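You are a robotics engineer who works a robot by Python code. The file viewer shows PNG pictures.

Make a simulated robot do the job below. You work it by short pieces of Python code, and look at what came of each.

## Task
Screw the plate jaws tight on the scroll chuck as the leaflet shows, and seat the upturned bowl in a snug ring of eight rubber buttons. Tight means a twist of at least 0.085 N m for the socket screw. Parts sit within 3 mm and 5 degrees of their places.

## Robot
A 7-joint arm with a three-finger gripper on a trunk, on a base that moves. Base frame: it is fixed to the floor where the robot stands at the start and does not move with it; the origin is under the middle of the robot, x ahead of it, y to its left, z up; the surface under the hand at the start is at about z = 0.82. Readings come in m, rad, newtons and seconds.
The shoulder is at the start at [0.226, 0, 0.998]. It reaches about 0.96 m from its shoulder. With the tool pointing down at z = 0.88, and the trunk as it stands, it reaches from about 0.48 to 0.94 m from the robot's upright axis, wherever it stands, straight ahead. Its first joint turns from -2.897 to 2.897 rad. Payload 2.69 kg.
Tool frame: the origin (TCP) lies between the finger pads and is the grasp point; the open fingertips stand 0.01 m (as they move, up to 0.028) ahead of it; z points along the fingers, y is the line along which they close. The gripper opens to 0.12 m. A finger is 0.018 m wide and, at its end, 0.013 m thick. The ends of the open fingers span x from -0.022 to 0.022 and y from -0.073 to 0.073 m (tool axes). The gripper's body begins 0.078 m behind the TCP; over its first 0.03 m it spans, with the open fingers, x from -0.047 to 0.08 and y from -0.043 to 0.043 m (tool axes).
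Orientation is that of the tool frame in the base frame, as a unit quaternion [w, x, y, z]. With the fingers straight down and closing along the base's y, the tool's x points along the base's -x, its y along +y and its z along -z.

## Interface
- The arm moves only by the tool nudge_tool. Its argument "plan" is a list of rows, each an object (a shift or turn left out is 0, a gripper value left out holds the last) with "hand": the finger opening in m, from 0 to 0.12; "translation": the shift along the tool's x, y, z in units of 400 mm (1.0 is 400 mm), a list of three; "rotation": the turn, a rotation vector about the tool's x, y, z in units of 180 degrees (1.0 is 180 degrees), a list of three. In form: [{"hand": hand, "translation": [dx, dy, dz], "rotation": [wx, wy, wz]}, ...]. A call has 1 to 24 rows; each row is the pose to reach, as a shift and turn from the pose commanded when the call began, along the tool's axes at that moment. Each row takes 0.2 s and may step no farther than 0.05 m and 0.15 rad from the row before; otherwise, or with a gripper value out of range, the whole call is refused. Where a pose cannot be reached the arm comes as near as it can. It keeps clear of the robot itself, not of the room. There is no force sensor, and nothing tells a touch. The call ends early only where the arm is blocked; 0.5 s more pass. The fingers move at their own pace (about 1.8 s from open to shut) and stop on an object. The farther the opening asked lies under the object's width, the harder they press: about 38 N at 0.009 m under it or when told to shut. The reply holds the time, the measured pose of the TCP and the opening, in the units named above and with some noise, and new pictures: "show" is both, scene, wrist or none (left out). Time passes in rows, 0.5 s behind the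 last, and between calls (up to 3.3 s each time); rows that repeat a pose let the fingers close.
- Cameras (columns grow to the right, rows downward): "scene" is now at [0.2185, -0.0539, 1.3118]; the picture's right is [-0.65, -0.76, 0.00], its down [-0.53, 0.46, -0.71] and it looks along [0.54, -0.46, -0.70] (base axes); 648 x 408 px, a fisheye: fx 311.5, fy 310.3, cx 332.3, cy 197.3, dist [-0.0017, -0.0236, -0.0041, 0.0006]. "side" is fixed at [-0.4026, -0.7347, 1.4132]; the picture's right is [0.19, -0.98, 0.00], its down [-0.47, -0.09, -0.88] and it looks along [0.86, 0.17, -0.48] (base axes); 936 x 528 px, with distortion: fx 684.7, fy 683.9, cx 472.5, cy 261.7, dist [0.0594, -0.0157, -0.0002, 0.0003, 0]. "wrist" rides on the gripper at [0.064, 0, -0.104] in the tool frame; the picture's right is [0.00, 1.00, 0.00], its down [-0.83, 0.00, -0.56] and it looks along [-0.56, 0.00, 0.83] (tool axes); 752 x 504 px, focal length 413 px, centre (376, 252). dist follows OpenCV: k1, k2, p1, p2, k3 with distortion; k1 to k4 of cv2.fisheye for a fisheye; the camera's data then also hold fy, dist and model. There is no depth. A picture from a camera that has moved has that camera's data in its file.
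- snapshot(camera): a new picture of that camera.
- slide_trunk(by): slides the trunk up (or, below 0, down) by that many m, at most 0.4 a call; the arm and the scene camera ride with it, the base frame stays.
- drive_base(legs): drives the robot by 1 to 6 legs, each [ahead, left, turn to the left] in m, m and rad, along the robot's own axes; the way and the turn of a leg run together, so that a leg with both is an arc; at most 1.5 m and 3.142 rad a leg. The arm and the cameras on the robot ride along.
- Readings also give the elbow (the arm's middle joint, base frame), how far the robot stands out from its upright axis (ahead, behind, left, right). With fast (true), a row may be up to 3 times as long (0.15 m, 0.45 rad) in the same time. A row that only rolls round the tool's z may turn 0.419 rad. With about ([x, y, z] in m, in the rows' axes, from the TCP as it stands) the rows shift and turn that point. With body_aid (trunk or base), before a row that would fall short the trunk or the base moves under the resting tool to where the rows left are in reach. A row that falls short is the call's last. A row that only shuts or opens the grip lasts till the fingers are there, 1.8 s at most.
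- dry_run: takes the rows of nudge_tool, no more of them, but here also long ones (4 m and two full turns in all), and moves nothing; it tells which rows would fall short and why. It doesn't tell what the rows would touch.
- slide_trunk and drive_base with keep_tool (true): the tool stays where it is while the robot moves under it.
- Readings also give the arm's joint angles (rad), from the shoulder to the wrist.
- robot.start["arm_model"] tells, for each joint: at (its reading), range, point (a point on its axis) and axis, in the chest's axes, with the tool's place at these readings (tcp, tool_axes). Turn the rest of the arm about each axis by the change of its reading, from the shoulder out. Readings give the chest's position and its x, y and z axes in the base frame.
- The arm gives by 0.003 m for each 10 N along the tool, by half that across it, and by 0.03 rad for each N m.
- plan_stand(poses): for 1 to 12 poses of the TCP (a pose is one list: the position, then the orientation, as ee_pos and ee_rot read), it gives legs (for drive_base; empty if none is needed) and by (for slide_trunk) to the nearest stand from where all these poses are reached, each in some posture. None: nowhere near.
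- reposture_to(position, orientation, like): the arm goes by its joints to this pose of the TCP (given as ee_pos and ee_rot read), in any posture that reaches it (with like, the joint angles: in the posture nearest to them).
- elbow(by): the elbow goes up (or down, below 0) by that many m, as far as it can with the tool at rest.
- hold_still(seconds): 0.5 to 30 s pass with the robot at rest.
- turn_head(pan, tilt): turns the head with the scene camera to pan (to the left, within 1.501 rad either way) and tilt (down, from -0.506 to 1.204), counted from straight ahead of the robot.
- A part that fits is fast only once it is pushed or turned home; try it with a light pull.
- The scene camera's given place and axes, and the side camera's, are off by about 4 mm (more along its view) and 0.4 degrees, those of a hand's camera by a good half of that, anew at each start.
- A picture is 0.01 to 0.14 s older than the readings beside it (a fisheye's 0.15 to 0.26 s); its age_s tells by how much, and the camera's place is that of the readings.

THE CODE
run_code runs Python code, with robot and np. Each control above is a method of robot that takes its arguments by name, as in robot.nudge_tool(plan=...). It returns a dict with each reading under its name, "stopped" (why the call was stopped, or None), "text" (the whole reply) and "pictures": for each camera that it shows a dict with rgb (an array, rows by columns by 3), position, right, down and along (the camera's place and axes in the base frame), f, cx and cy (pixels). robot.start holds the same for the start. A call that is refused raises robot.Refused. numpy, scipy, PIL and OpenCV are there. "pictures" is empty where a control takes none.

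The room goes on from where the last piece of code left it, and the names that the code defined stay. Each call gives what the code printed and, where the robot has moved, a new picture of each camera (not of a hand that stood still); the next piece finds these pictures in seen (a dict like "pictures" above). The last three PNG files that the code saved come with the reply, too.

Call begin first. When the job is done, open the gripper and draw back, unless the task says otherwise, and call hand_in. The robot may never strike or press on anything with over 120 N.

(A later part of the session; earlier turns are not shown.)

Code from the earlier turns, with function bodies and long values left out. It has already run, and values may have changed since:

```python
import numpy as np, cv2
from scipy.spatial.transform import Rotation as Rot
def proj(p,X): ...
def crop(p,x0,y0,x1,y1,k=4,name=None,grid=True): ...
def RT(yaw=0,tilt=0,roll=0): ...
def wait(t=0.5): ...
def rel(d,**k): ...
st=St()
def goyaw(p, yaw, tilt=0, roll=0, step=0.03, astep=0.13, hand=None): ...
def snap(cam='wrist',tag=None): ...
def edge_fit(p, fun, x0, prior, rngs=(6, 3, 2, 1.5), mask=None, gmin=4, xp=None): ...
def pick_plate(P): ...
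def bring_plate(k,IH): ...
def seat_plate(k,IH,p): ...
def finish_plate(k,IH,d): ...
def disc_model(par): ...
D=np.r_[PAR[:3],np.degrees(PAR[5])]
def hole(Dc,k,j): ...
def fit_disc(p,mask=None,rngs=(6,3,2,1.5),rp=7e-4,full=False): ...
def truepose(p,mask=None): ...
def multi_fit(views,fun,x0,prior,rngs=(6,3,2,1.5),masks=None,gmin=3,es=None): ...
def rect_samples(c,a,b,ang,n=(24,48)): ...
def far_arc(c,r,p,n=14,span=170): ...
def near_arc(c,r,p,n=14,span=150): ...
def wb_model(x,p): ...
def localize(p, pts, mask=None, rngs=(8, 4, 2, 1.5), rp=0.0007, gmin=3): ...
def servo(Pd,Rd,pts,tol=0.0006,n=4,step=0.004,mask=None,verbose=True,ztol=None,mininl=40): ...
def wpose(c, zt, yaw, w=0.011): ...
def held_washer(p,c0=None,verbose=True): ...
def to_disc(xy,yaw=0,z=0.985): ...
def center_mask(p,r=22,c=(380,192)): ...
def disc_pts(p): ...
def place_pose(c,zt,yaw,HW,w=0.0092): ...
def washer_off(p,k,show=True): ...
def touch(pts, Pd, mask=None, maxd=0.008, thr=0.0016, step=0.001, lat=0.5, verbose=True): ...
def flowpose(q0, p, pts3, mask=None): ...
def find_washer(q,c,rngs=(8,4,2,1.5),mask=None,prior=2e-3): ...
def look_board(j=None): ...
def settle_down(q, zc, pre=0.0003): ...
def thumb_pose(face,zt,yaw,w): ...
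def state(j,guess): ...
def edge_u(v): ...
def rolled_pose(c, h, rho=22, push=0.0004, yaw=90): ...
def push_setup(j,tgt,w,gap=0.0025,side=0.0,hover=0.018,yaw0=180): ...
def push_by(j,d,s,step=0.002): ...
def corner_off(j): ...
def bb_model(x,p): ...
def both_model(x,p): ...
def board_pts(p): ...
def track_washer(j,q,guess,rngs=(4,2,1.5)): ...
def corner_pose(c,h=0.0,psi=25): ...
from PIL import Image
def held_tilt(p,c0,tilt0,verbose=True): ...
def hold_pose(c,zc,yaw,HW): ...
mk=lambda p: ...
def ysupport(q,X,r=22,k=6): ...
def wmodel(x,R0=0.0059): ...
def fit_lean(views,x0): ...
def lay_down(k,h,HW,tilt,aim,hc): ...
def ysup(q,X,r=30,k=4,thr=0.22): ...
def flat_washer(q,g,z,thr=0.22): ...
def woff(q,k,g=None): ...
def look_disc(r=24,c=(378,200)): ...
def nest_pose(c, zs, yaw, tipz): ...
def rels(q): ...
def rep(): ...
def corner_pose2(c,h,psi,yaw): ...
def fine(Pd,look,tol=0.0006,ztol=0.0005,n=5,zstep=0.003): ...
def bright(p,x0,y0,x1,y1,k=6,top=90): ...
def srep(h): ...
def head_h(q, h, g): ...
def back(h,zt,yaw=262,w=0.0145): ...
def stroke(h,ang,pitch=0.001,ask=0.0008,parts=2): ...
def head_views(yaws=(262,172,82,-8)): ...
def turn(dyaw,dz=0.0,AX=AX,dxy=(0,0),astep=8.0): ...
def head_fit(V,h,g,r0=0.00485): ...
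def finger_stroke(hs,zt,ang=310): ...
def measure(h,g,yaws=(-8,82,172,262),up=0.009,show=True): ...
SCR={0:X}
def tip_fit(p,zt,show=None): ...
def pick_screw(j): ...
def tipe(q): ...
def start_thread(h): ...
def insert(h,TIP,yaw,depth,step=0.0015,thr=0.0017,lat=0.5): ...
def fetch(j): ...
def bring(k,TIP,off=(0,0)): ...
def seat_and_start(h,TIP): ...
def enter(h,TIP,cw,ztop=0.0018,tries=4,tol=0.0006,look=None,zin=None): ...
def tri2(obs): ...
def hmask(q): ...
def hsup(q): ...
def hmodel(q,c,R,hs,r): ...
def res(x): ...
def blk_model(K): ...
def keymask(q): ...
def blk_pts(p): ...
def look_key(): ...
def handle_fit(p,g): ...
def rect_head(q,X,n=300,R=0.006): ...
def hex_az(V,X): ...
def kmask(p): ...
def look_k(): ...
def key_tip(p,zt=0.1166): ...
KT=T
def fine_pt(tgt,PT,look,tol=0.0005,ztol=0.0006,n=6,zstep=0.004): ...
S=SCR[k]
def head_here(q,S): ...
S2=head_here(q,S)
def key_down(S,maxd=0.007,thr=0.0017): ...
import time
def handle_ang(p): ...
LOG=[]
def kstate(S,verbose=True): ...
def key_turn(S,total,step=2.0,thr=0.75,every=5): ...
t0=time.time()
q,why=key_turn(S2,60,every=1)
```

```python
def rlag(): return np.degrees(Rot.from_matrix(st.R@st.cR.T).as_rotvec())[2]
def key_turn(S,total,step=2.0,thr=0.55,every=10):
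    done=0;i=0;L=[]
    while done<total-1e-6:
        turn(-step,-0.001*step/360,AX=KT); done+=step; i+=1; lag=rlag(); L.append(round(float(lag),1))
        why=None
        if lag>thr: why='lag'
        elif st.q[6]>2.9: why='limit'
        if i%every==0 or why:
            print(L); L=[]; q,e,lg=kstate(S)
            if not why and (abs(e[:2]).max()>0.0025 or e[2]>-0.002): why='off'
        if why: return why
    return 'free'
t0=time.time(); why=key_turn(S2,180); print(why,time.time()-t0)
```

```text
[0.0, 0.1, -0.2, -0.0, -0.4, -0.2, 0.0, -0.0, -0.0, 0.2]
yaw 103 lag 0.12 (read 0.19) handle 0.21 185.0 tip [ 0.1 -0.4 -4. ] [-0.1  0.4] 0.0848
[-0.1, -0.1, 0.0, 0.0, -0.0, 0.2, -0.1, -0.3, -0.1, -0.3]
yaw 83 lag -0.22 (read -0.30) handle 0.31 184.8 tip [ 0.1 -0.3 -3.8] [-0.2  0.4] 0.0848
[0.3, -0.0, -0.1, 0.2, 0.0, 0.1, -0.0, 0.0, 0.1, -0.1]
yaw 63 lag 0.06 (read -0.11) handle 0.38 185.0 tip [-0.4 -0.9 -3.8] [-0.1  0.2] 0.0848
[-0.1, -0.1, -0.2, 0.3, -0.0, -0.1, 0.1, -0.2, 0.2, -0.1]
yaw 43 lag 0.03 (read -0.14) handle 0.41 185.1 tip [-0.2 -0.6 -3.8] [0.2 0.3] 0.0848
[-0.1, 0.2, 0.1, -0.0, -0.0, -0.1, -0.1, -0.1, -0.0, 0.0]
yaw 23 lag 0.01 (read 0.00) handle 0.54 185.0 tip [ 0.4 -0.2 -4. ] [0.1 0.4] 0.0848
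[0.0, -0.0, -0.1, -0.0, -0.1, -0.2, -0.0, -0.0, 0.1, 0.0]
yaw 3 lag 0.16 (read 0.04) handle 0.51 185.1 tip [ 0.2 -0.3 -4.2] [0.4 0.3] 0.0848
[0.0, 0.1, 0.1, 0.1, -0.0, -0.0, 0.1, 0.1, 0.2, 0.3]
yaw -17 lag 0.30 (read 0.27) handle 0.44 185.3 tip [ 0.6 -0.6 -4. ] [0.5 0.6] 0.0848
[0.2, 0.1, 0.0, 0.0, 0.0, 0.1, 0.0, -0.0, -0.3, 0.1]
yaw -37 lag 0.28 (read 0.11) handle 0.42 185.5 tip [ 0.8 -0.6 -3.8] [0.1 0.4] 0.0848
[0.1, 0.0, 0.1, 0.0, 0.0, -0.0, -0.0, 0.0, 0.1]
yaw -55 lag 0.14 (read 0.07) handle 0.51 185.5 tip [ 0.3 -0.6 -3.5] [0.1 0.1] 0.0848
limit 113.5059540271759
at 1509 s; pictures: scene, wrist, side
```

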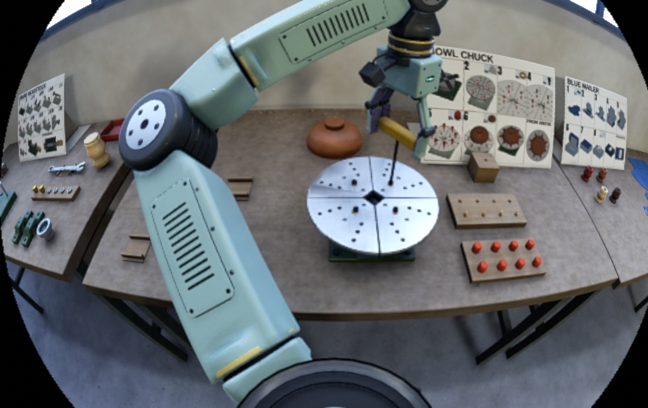

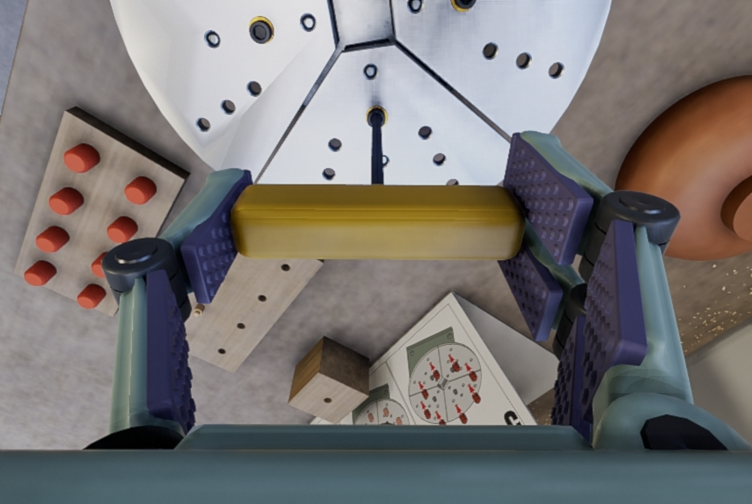

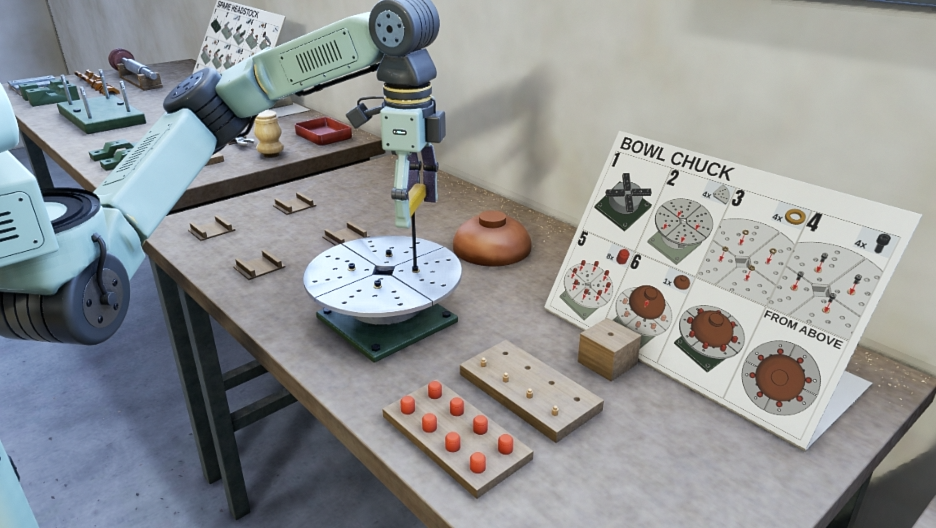

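```python
def key_out(up=0.012):
    turn(2.0,0,AX=KT); rel([0,0,0.006],step=0.001); rel([0,0,up-0.006],step=0.003)
def key_in(S,yaw):
    global KT
    turn(yaw-st.ytr[0],0,AX=KT,astep=8.4)
    q,d=fine_pt(S+[0,0,0.007],KT,look_k,tol=0.0008,ztol=0.0015,n=3); print('handle',handle_ang(q))
    S2=head_here(q,S); S2=S+(S2-S)*0.8
    q,d=fine_pt(S2+[0,0,0.0015],KT,look_k,tol=0.00047,ztol=0.0007,n=7)
    q,e,lag=key_down(S2); return q,e,S2
key_out(0.013); rel([0.012,0,0],step=0.004); q=look_k(); T,I=key_tip(q); rel([-0.012,0,0],step=0.004)
if I['inl']>=16: KT=T
q,e,S2=key_in(S,245)
Image.fromarray(bright(q,351,92,401,142,k=14,top=160)).save('w.png')
```

```text
key tip [-0.53 -0.42] n 18/18 inl 18 med 0.27 sd [0.15 0.11]
  need [-0.79 -0.98 -1.61]
  need [-0.72  0.64  0.04]
handle (np.float64(0.4944458729081819), np.float64(185.3793929553701))
   head shift [-0.21  0.14] in tool [ 0.04 -0.25 -0.  ] 29
  need [-0.91  0.75 -5.5 ]
  need [-0.48  0.88 -0.71]
  need [-0.45  0.89 -0.73]
  need [-0.43 -0.1  -0.52]
  tip [0.44 0.05 0.89] lag -0.15
  tip [ 0.48  0.11 -0.28] lag -0.31
  tip [ 0.47  0.11 -0.24] lag 0.73
  tip [-0.55  0.03 -1.34] lag 0.62
  tip [-0.35 -0.46 -2.13] lag 0.84
  tip [-0.35 -0.53 -2.24] lag 1.73
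  tip [-0.37 -0.44 -2.1 ] lag 2.86
at 1535 s; pictures: scene, wrist, side, w.png
```

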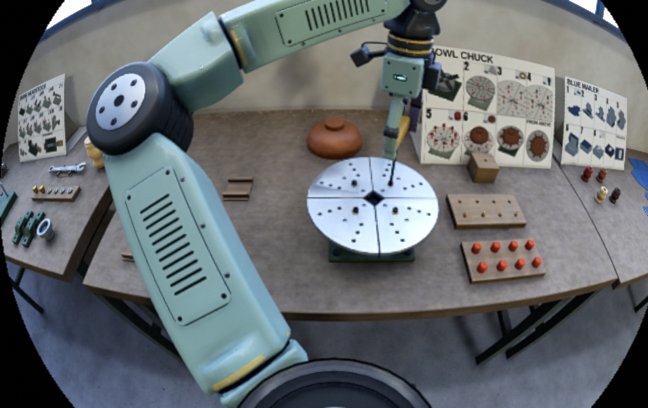

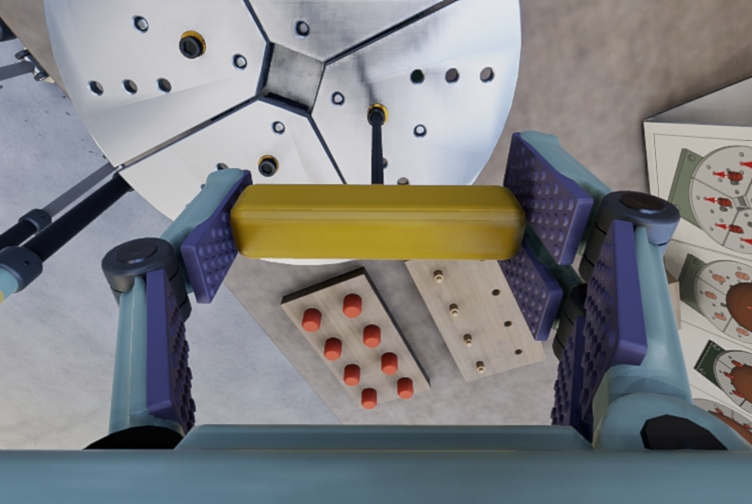

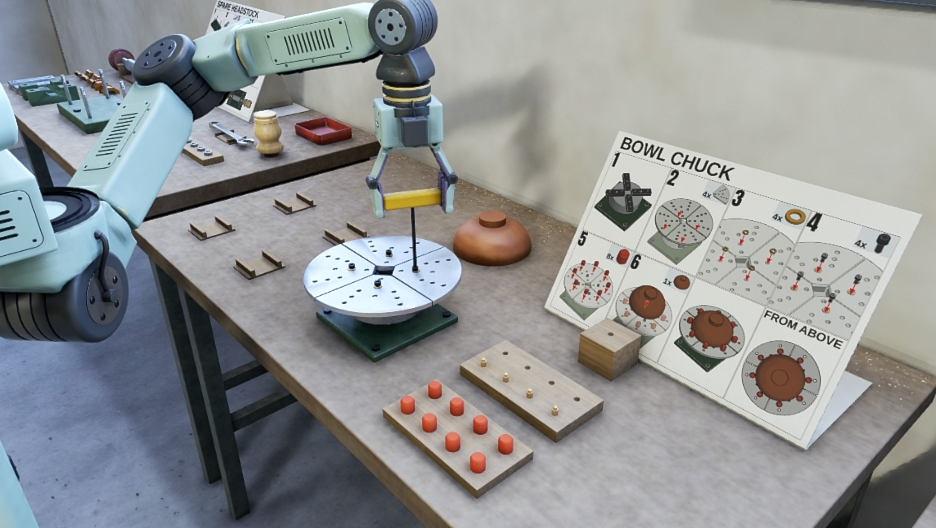

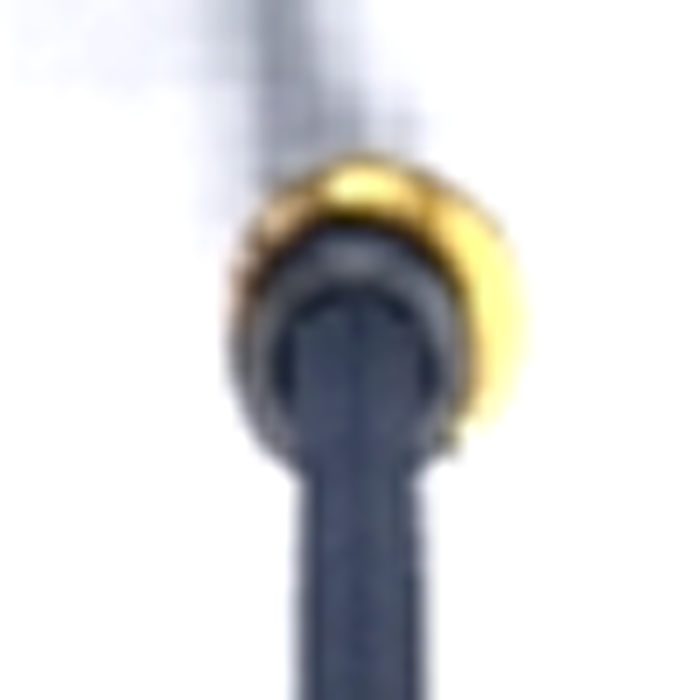

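```python
rel([0,0,0.001])
for i in range(5):
    turn(3.0,0,AX=KT); q,e,lag=kstate(S2)
    if e[2]<-0.003: break
if e[2]<-0.003: q,e,lag=key_down(S2)
```

```text
yaw 248 lag -0.07 (read -0.02) handle 0.55 185.3 tip [-0.2 -0.5 -4.3] [-0.2  0.2] 0.0848
  tip [-0.2  -0.38 -4.4 ] lag 1.01
  tip [-0.25 -0.4  -4.58] lag 1.82
at 1538 s; pictures: scene, wrist, side
```

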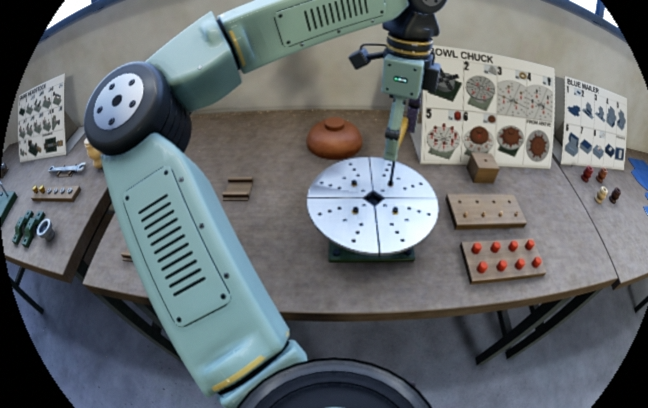

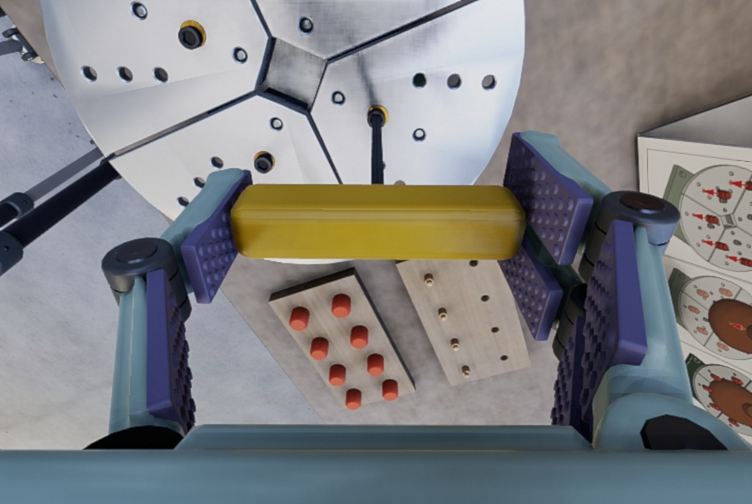

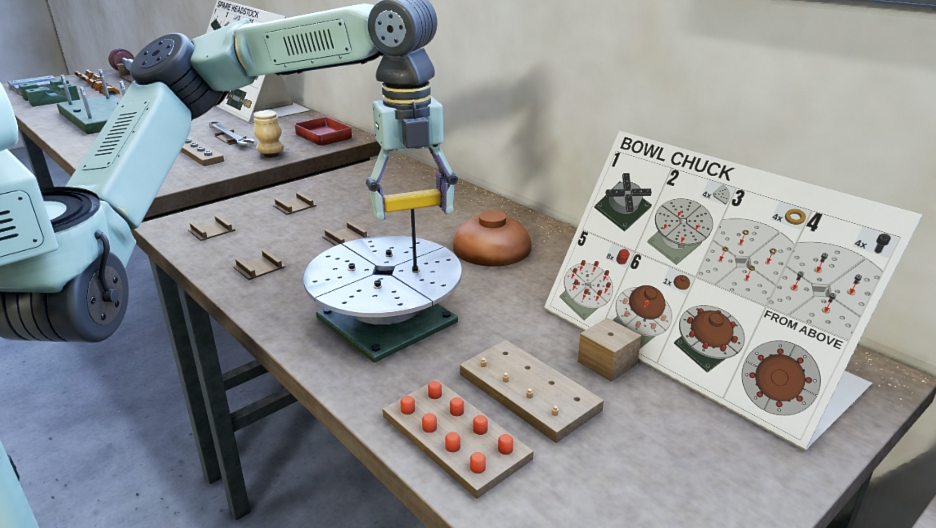

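```python
rel([0,0,0.001]); t0=time.time(); why=key_turn(S2,200); print(why,time.time()-t0)
```

```text
[-0.3, 0.2, 0.1, -0.0, -0.0, 0.0, -0.3, -0.1, -0.1, -0.1]
yaw 228 lag 0.02 (read -0.08) handle 0.49 185.2 tip [-0.7 -0.5 -4.3] [-0.2 -0. ] 0.0848
[-0.0, -0.1, -0.2, 0.2, -0.1, 0.1, -0.1, -0.1, -0.2, -0.2]
yaw 208 lag -0.02 (read -0.16) handle 0.47 185.3 tip [-0.2 -0.2 -4.4] [-0.3 -0.2] 0.0848
[-0.2, 0.0, -0.2, -0.0, -0.1, -0.1, -0.2, -0.2, 0.1, -0.1]
yaw 188 lag -0.02 (read -0.06) handle 0.33 185.1 tip [ 0.  -0.1 -4.4] [-0.   0.1] 0.0848
[0.2, 0.0, -0.0, 0.0, 0.1, -0.1, 0.1, 0.2, 0.2, 0.2]
yaw 168 lag 0.35 (read 0.24) handle 0.17 184.9 tip [ 0.2 -0.3 -4.4] [-0.  -0.2] 0.0848
[0.1, 0.0, -0.0, 0.0, 0.1, 0.1, -0.2, -0.1, 0.0, -0.1]
yaw 148 lag 0.16 (read -0.05) handle 0.30 184.9 tip [ 0.2 -0.6 -4.3] [ 0.1 -0.1] 0.0848
[-0.2, 0.0, -0.3, 0.1, 0.0, -0.1, -0.0, 0.1, 0.0, -0.2]
yaw 128 lag 0.08 (read -0.18) handle 0.18 185.0 tip [ 0.2  0.  -4.4] [-0.2  0. ] 0.0848
[0.0, -0.2, 0.2, 0.1, -0.1, 0.1, -0.1, -0.3, 0.3, -0.1]
yaw 108 lag -0.13 (read -0.11) handle 0.22 185.1 tip [-0.   0.3 -5. ] [-0.4  0.2] 0.0848
[-0.0, 0.0, 0.0, 0.0, 0.2, -0.2, -0.0, 0.0, -0.1, -0.1]
yaw 88 lag 0.07 (read -0.06) handle 0.19 184.9 tip [-0.1  0.2 -4.5] [-0.   0.3] 0.0848
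[-0.2, 0.2, 0.0, -0.2, 0.1, 0.0, -0.2, 0.0, -0.1, 0.1]
yaw 68 lag 0.27 (read 0.12) handle 0.31 185.2 tip [ 0.1 -0.2 -4.7] [ 0.1 -0.2] 0.0848
[0.1, 0.2, -0.2, 0.1, 0.1, 0.0, 0.0, 0.1, 0.1, 0.1]
yaw 48 lag 0.20 (read 0.15) handle 0.41 185.2 tip [ 0.2 -0.1 -4.5] [0.1 0. ] 0.0848
free 119.42514777183533
at 1589 s; pictures: scene, wrist, side
```

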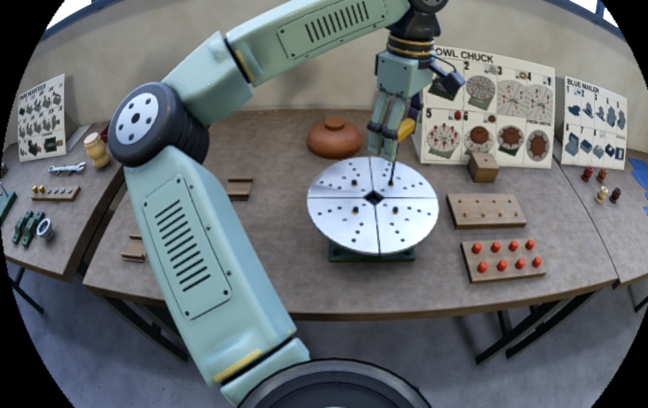

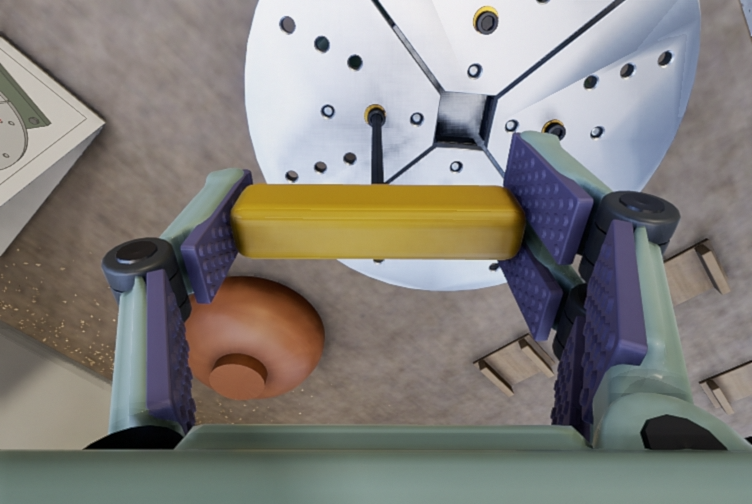

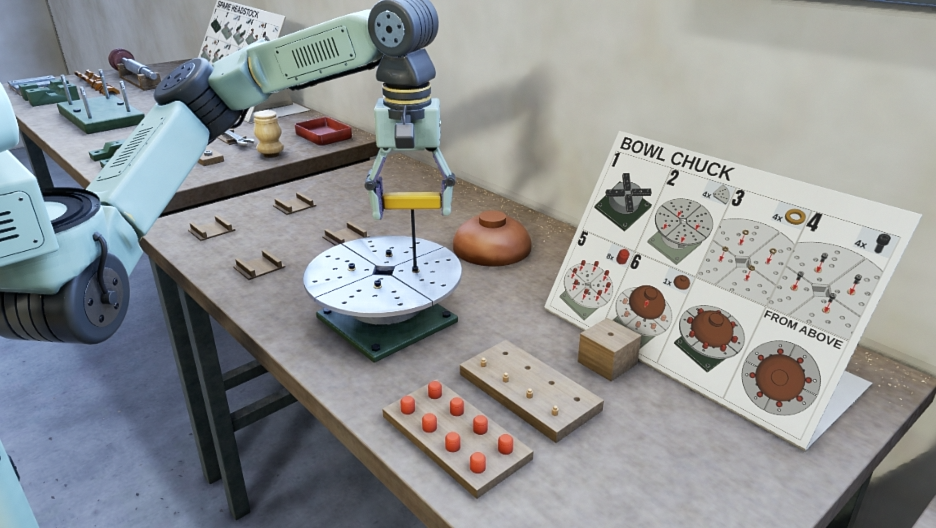

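```python
t0=time.time(); why=key_turn(S2,104); print(why,time.time()-t0)
q=look_k(); Image.fromarray(bright(q,351,92,401,142,k=14,top=200)).save('w.png')
```

```text
[0.2, 0.1, 0.4, 0.1, 0.0, -0.0, 0.1, 0.1, 0.2, -0.0]
yaw 28 lag -0.10 (read -0.05) handle 0.50 185.1 tip [ 0.7  0.1 -4.4] [-0.  -0.2] 0.0848
[-0.0, 0.2, -0.2, 0.1, 0.1, 0.3, -0.2, 0.1, 0.2, 0.4]
yaw 8 lag 0.44 (read 0.41) handle 0.54 185.2 tip [ 0.8 -0.2 -4.5] [ 0.2 -0.2] 0.0848
[-0.1, 0.2, 0.1, 0.1, 0.2, -0.2, 0.1, 0.3, -0.0, 0.2]
yaw -12 lag 0.43 (read 0.24) handle 0.47 185.3 tip [-0.  -0.5 -3.9] [-0.2 -0. ] 0.0848
[0.1, 0.1, -0.0, 0.3, -0.2, 0.2, -0.1, 0.1, 0.0, -0.1]
yaw -32 lag -0.01 (read -0.05) handle 0.42 185.5 tip [ 0.7 -0.5 -4.1] [-0. -0.] 0.0848
[0.1, 0.0, 0.1, 0.1, -0.1, 0.3, 0.1, 0.0, -0.1, -0.0]
yaw -52 lag 0.20 (read -0.01) handle 0.44 185.5 tip [ 0.5 -0.4 -3.9] [-0.1 -0.2] 0.0848
[0.2, 0.1]
yaw -56 lag 0.18 (read 0.10) handle 0.44 185.6 tip [ 0.2 -0.5 -3.8] [-0.2 -0.1] 0.0848
limit 59.6378493309021
at 1615 s; pictures: scene, wrist, side, w.png
```

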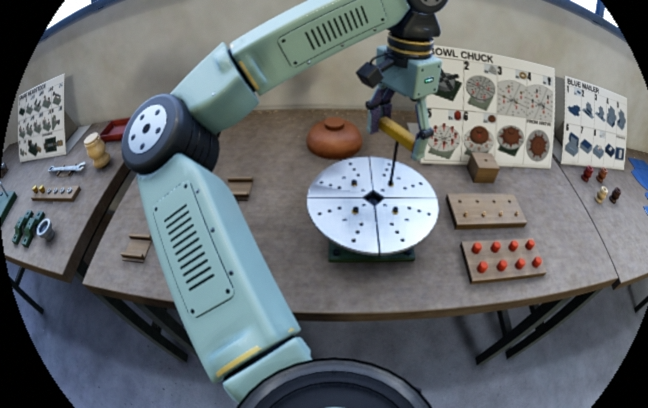

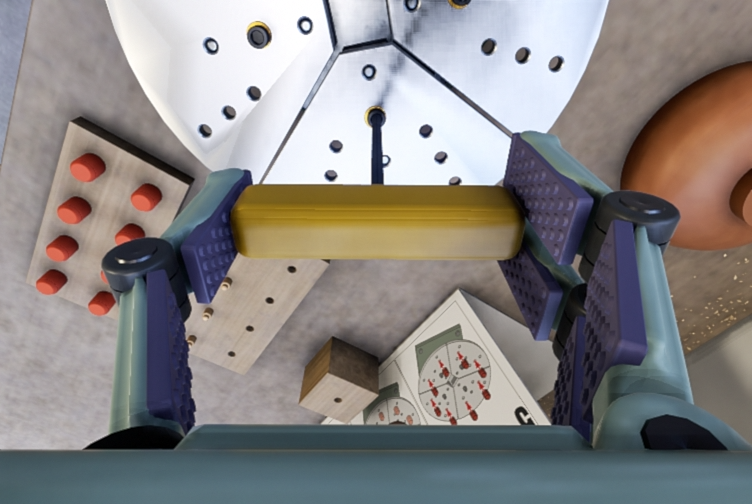

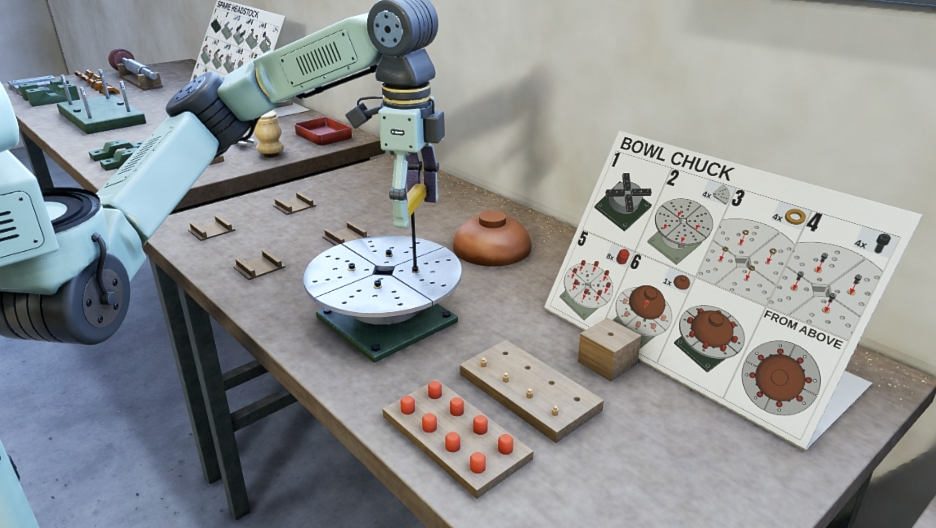

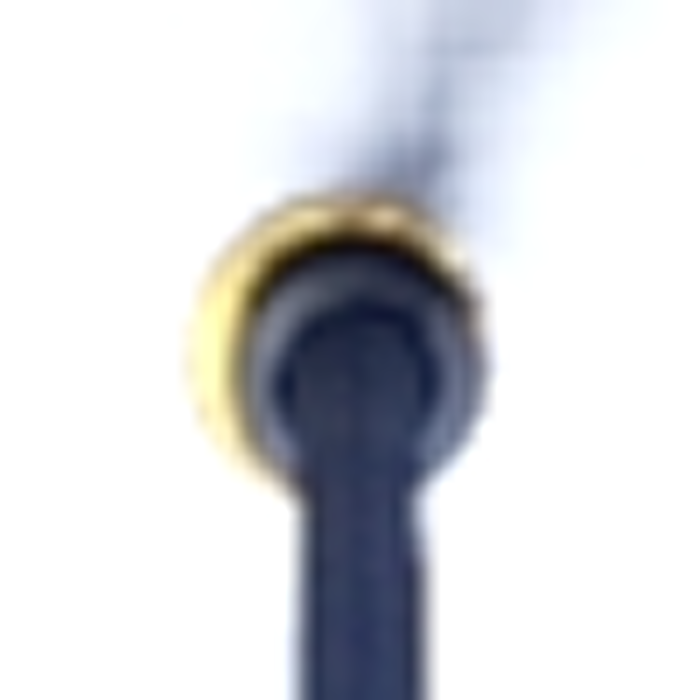

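```python
Lg=np.array([l[:4] for l in LOG]); print(len(Lg))
a=(Lg[:,0]+Lg[:,1])[:62]; b=(Lg[:,0]+Lg[:,2])[:62]
for nm,v in (('cam',a),('read',b)):
    ps=np.arange(0.15,1.2,0.0002); sc_=np.array([abs(np.exp(2j*np.pi*v/p).mean()) for p in ps]); idx=[i for i in range(1,len(ps)-1) if sc_[i]>sc_[i-1] and sc_[i]>sc_[i+1]]; idx.sort(key=lambda i:-sc_[i]); print(nm,[(round(ps[i],4),round(sc_[i],2)) for i in idx[:6]])
print('cam-read sd',np.std(Lg[:62,1]-Lg[:62,2]),'cam sd',np.std(Lg[:62,1]))
# noise at rest
R_=[]
for i in range(8):
    wait(); p=snap(); q=localize(p,disc_pts,kmask(p)); R_.append([np.degrees(Rot.from_matrix(q['TR']@st.cR.T).as_rotvec())[2],rlag(),st.q[6]])
print(np.round(R_,4))
r=robot.hold_still(seconds=0.5); print(r['text'])
```

```text
87
cam [(np.float64(0.9996), np.float64(0.55)), (np.float64(0.404), np.float64(0.34)), (np.float64(0.565), np.float64(0.32)), (np.float64(0.7878), np.float64(0.31)), (np.float64(0.3362), np.float64(0.31)), (np.float64(0.1876), np.float64(0.31))]
read [(np.float64(0.9998), np.float64(0.77)), (np.float64(0.6664), np.float64(0.55)), (np.float64(0.4998), np.float64(0.35)), (np.float64(0.338), np.float64(0.34)), (np.float64(0.1968), np.float64(0.32)), (np.float64(0.2892), np.float64(0.32))]
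cam-read sd 0.14476999381204697 cam sd 0.17274102223453944
[[-0.1784 -0.2277  2.915 ]
 [-0.1807 -0.2277  2.915 ]
 [-0.1786 -0.2277  2.915 ]
 [-0.1791 -0.2277  2.915 ]
 [-0.1786 -0.2277  2.915 ]
 [-0.1703 -0.2277  2.915 ]
 [-0.1694 -0.2277  2.915 ]
 [-0.1652 -0.2277  2.915 ]]
t: 1620.0
ee_pos: [0.464, -0.4776, 1.0295]
ee_rot: [0.001, 0.727, 0.687, -0.002]
gripper_width: 0.0848
joint angles: [-0.675, 1.854, 1.1, 1.744, 1.182, 1.958, 2.915]
elbow: [0.5259, -0.1559, 1.1127]
trunk travel left (down, up): [-0.575, 0.038]
robot x, y, heading: [-0.0008, 0.0026, -0.639]
stands out: [0.72, 0.306, 0.306, 0.306]
chest position: [0.101, -0.0752, 0.9986]
chest axes: [[0.8032, -0.5957, -0.0001], [0.5957, 0.8032, 0.0002], [0.0, -0.0003, 1.0]]
head pan, tilt: [0.0, 0.799]
at 1620 s; pictures: scene, wrist, side
```

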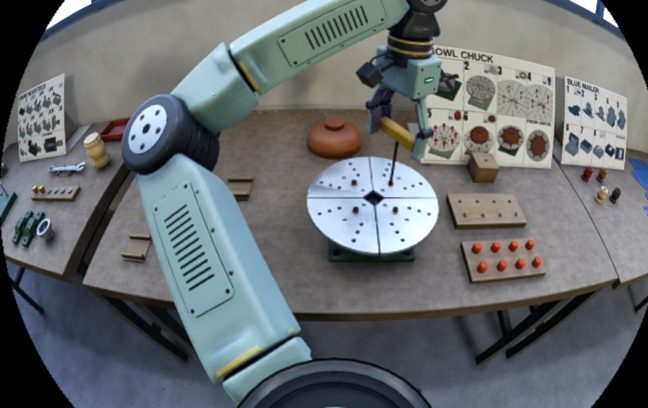

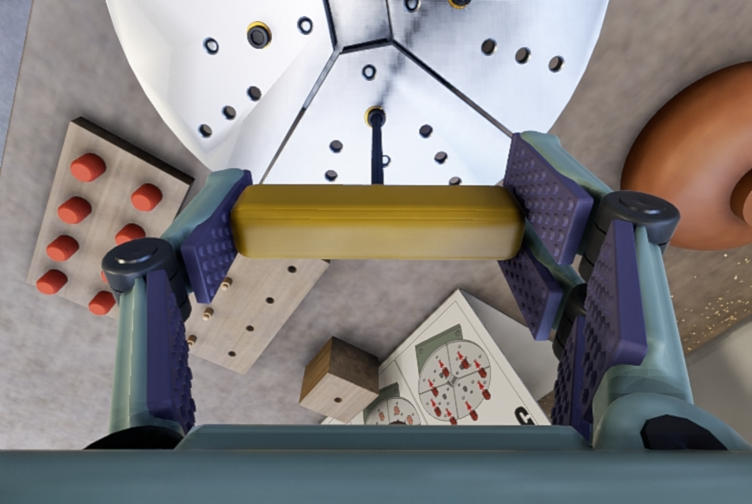

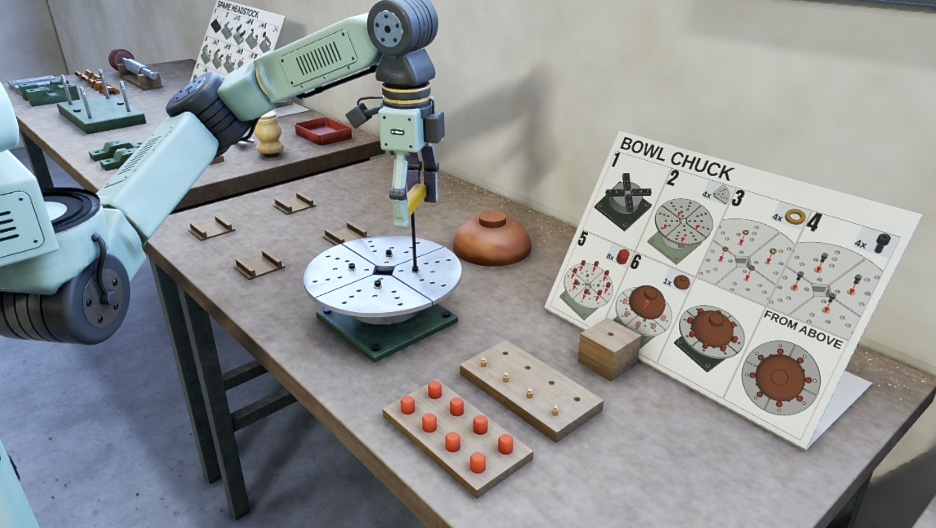

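```python
def yawerr():
    wait(); p=snap(); q=localize(p,disc_pts,kmask(p)); dr=np.degrees(Rot.from_matrix(q['TR']@st.cR.T).as_rotvec()); return q,dr
for i in range(4):
    rel([0,0,0.002],step=0.001); q,dr=yawerr(); print(np.round(dr,3),np.round((q['TP']+q['TR']@KT-S2)*1e3,2))
rel([0,0,0.004],step=0.002)
FA=[]
turn(60,0,AX=KT)
for i in range(30):
    turn(-1.3,0,AX=KT); r0=rlag(); q,dr=yawerr(); FA.append([st.ytr[0],dr[2],r0,rlag(),st.q[6],dr[0],dr[1]])
FA=np.array(FA); print(np.round(FA,3))
v=FA[:,0]+FA[:,1]; ps=np.arange(0.15,1.2,0.0002); sc_=np.array([abs(np.exp(2j*np.pi*v/p).mean()) for p in ps]); idx=[i for i in range(1,len(ps)-1) if sc_[i]>sc_[i-1] and sc_[i]>sc_[i+1]]; idx.sort(key=lambda i:-sc_[i]); print([(round(ps[i],4),round(sc_[i],2)) for i in idx[:6]])
```

```text
[ 0.034 -0.05  -0.137] [ 0.41 -0.4  -3.9 ]
[-0.094  0.122 -0.217] [ 0.44 -0.41 -3.9 ]
[ 0.117 -0.008 -0.172] [ 0.41 -0.43 -3.8 ]
[ 0.277  0.411 -0.209] [ 0.46 -0.44 -3.88]
[[  2.7    -0.096  -0.019  -0.019   1.967  -0.005   0.123]
 [  1.4    -0.064   0.084  -0.134   1.986   0.053   0.056]
 [  0.1    -0.013   0.188  -0.029   2.007  -0.002   0.082]
 [ -1.2    -0.035   0.039  -0.07    2.028  -0.006   0.066]
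 [ -2.5     0.023  -0.111  -0.003   2.049   0.066   0.126]
 [ -3.8     0.025   0.103   0.063   2.068   0.058   0.138]
 [ -5.1     0.034   0.022   0.022   2.089   0.041   0.015]
 [ -6.4     0.051  -0.02   -0.02    2.108   0.161   0.058]
 [ -7.7    -0.124  -0.06   -0.209   2.131   0.057   0.189]
 [ -9.      0.145   0.112   0.112   2.145   0.161   0.143]
 [-10.3    -0.062  -0.077  -0.077   2.169   0.07    0.115]
 [-11.6     0.004   0.095  -0.057   2.192   0.159   0.104]
 [-12.9    -0.037   0.011   0.011   2.211   0.031   0.048]
 [-14.2     0.025  -0.123  -0.123   2.232   0.102   0.156]
 [-15.5     0.058   0.152  -0.054   2.253   0.185   0.063]
 [-16.8     0.063  -0.034  -0.034   2.274   0.054   0.124]
 [-18.1    -0.147  -0.169  -0.169   2.299   0.216   0.092]
 [-19.4     0.176   0.207   0.106   2.316   0.117   0.127]
 [-20.7    -0.091  -0.029  -0.029   2.339   0.126   0.024]
 [-22.     -0.035  -0.064   0.035   2.36    0.062   0.061]
 [-23.3     0.035   0.056   0.056   2.381   0.224   0.126]
 [-24.6     0.007   0.177   0.02    2.402   0.179   0.159]
 [-25.9     0.112   0.081   0.081   2.421   0.148   0.057]
 [-27.2    -0.175  -0.308  -0.308   2.445   0.194   0.06 ]
 [-28.5     0.102   0.008   0.008   2.461   0.232   0.11 ]
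 [-29.8    -0.194  -0.186  -0.186   2.489   0.191   0.032]
 [-31.1     0.126   0.288   0.129   2.505   0.235   0.098]
 [-32.4    -0.054  -0.064  -0.064   2.527   0.207   0.235]
 [-33.7     0.25    0.25    0.25    2.548   0.213   0.13 ]
 [-35.     -0.001  -0.008  -0.008   2.573   0.179   0.053]]
[(np.float64(0.254), np.float64(0.77)), (np.float64(0.3158), np.float64(0.74)), (np.float64(0.2124), np.float64(0.66)), (np.float64(0.649), np.float64(0.63)), (np.float64(0.4172), np.float64(0.55)), (np.float64(0.1826), np.float64(0.48))]
at 1658 s; pictures: scene, wrist, side
```

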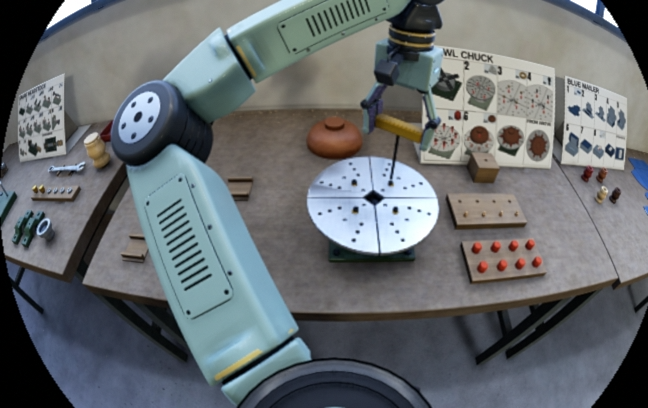

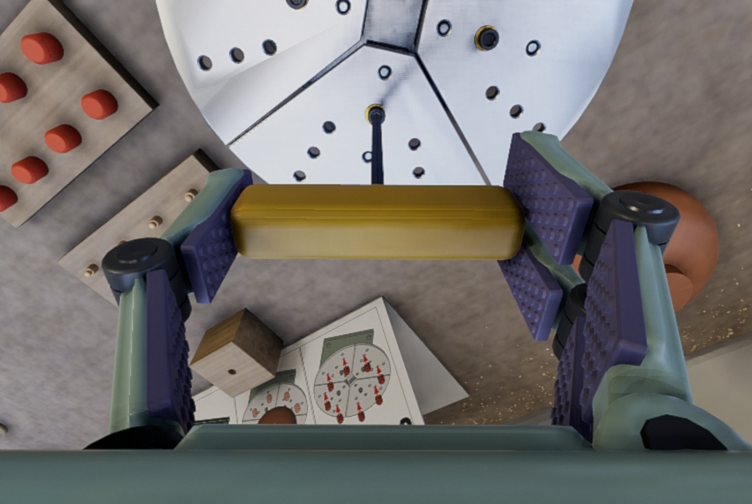

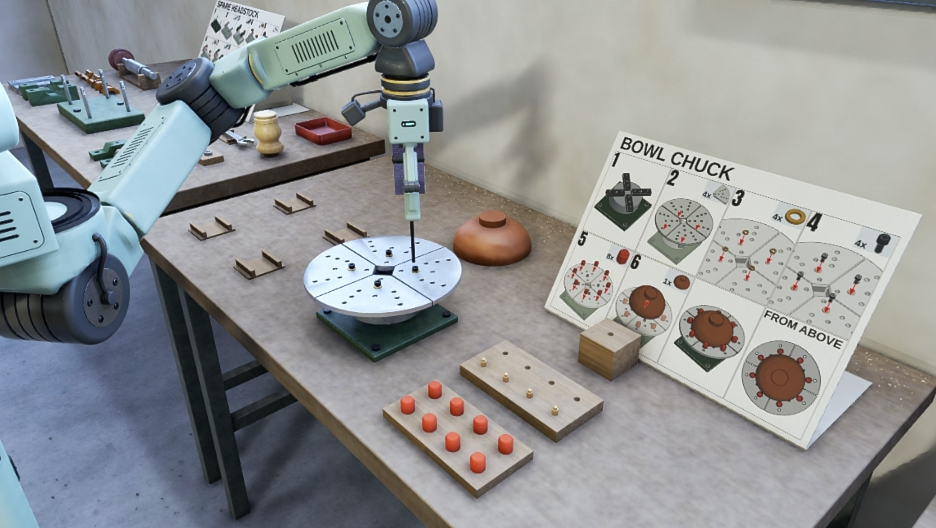

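```python
q,e,lag=kstate(S2); print('cmd tip',np.round((st.cp+st.cR@KT-S2)*1e3,2)); print(handle_ang(q))
Image.fromarray(bright(q,351,92,401,142,k=14,top=200)).save('w.png')
s=snap('side'); u=proj(s,S2).astype(int); crop(s,u[0]-25,u[1]-30,u[0]+25,u[1]+20,14,'s.png')
```

```text
yaw -35 lag -0.00 (read -0.01) handle 0.44 185.5 tip [-1.1  0.6  7.5] [0.2 0.1] 0.0848
cmd tip [-0.83  0.91  5.1 ]
(np.float64(0.44026474730893084), np.float64(185.45391990753717))
at 1658 s; pictures: w.png, s.png
```

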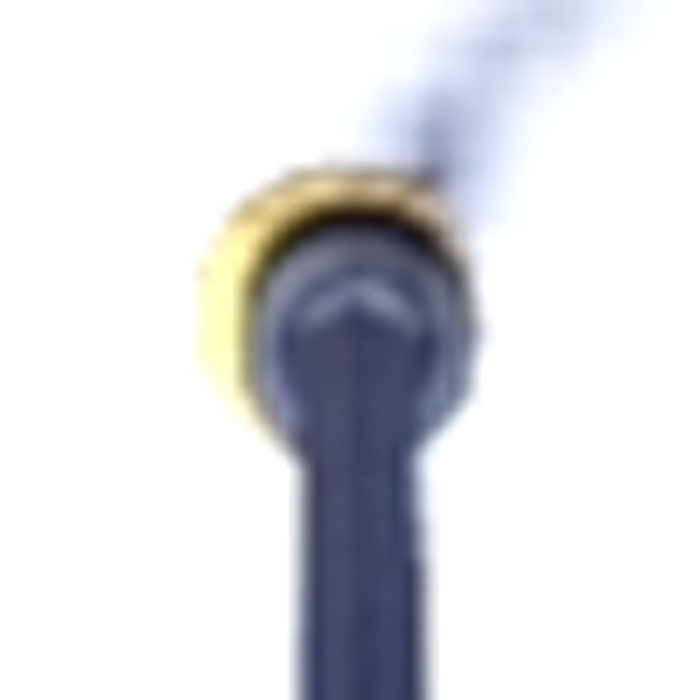

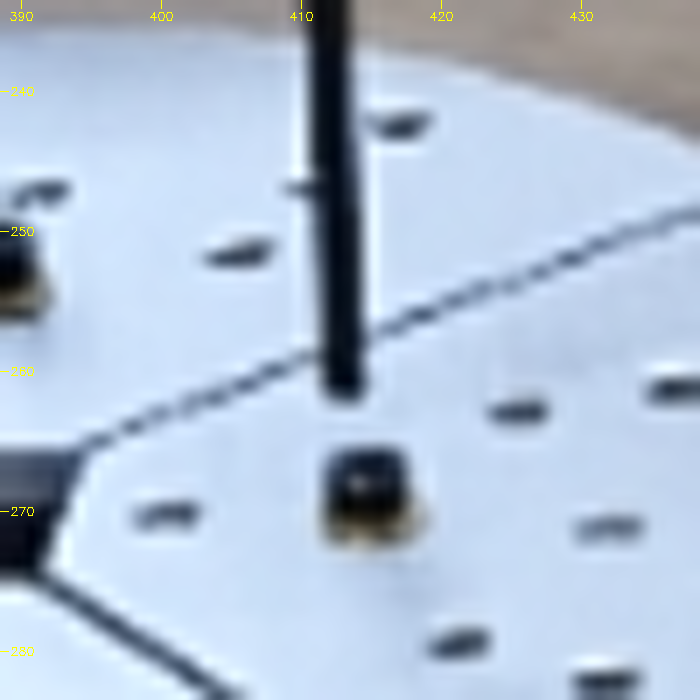

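```python
def sock_views(S,yaws):
    V=[]
    for y in yaws:
        R=RT(y); tip=S+R@[-0.013,0,0]+[0,0,0.003]; goyaw(tip-R@KT,y,0,0,step=0.01)
        wait(); V.append(localize(snap(),disc_pts,kmask(snap())))
    return V
def sock_show(V,S,name):
    ims=[]
    for q in V:
        u=proj(q,S).astype(int); ims.append(bright(q,u[0]-14,u[1]-18,u[0]+14,u[1]+12,k=13,top=130))
    A=[rect_head(q_,S) for q_ in V]; A.append(np.min(A,0)); A=[np.repeat((np.clip(a,0,1)**0.8*255).astype(np.uint8)[...,None],3,2) for a in A]
    W=max(364*len(ims),300*len(A)); out=np.zeros((690,W,3),np.uint8)
    for i,im in enumerate(ims): out[:390,i*364:(i+1)*364]=im
    for i,im in enumerate(A): out[390:,i*300:(i+1)*300]=im
    Image.fromarray(out).save(name)
V1=sock_views(S,(-8,82,172,262)); X=head_fit(V1,hole(D,3,1),0.0075); sock_show(V1,np.r_[X[:2],D[2]+0.0074],'m.png')
```

```text
head top centre [ 0.31 -0.04  6.64] r [4.77 4.88 4.79 4.7 ] [26, 25, 26, 26]
at 1671 s; pictures: scene, wrist, side, m.png
```

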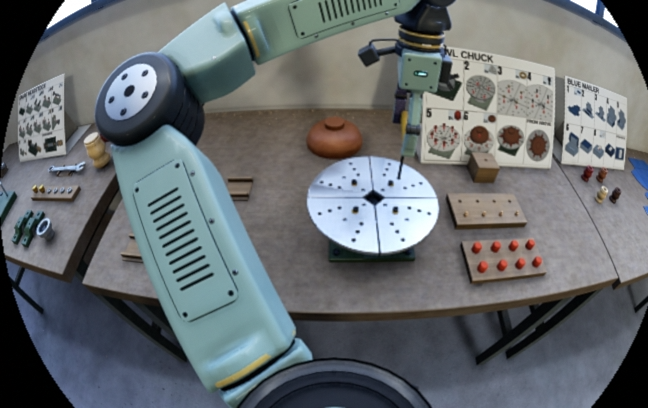

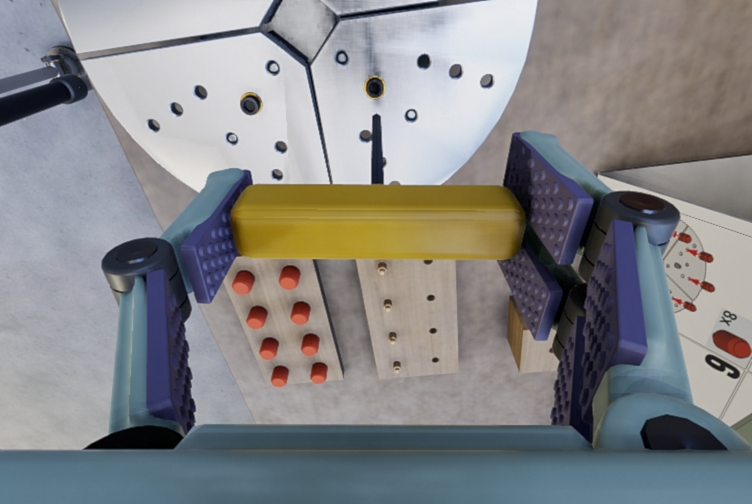

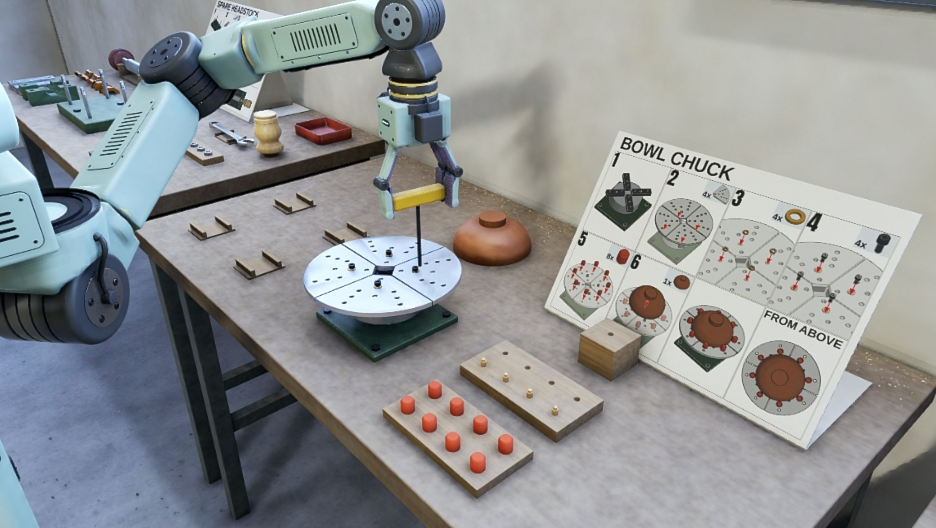

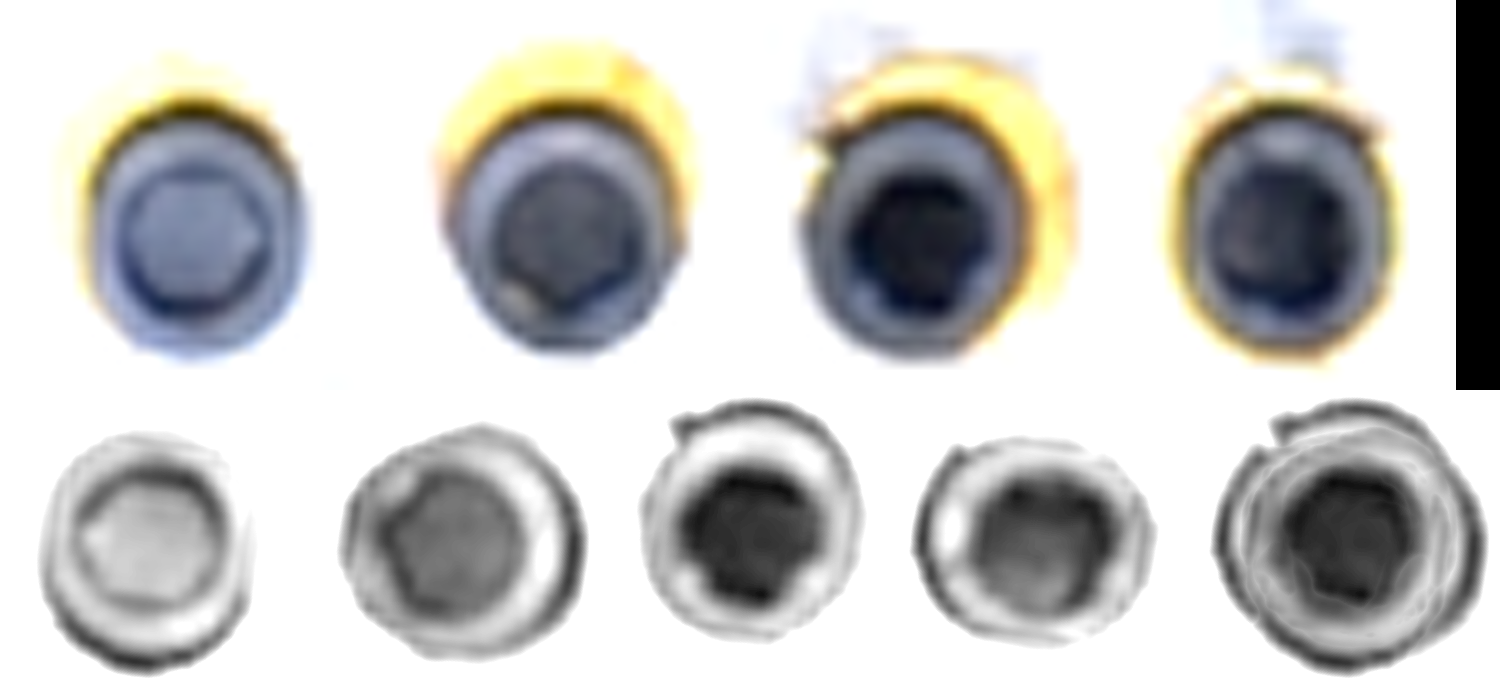

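```python
def hex_look(S,yaw=-8,off=0.022,n=3):
    R=RT(yaw); tip=S+R@[-off,0,0]+[0,0,0.003]; goyaw(tip-R@KT,yaw,0,0,step=0.01)
    out=[];A=[]
    for i in range(n):
        if i: rel(R@[0.0012,0.0011*(-1)**i,0])
        q=look_k(); c=S-[0,0,0.003]; a=rect_head(q,c); A.append(a)
        best=None; N=300; sc=N/0.012
        for az in np.arange(0,60,1.5):
            P=[];Nn=[]
            for m in range(6):
                t=np.radians(az+30+60*m); nn=np.array([np.cos(t),np.sin(t)]); tt=np.array([-nn[1],nn[0]])
                for s_ in(-1.0,-0.5,0,0.5,1.0): P.append(tt*s_*1e-3); Nn.append(nn)
            P=np.array(P);Nn=np.array(Nn)
            for ap in (0.0021,0.0023,0.0025):
              for du in np.arange(-0.0006,0.00061,0.0002):
                for dv in np.arange(-0.0006,0.00061,0.0002):
                    def val(r): Z=P+Nn*r+[du,dv]; return a[(149.5-Z[:,0]*sc).round().astype(int),(149.5-Z[:,1]*sc).round().astype(int)]
                    sc_=(val(ap-0.0004)-val(ap+0.0004)).mean()
                    if best is None or sc_>best[0]: best=(sc_,az,ap,du,dv)
        out.append(best[1]); 
    print('hex az',out,np.round(best,4)); im=np.hstack(A); return out,np.repeat((np.clip(im,0,1)*255).astype(np.uint8)[...,None],3,2)
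S=np.r_[SCR[3][:2],D[2]+0.0072]
o,im0=hex_look(S); Image.fromarray(im0).save('w.png')
```

```text
hex az [np.float64(22.5), np.float64(24.0), np.float64(24.0)] [ 0.1814 24.      0.0021  0.0004 -0.0002]
at 1682 s; pictures: scene, wrist, side, w.png
```

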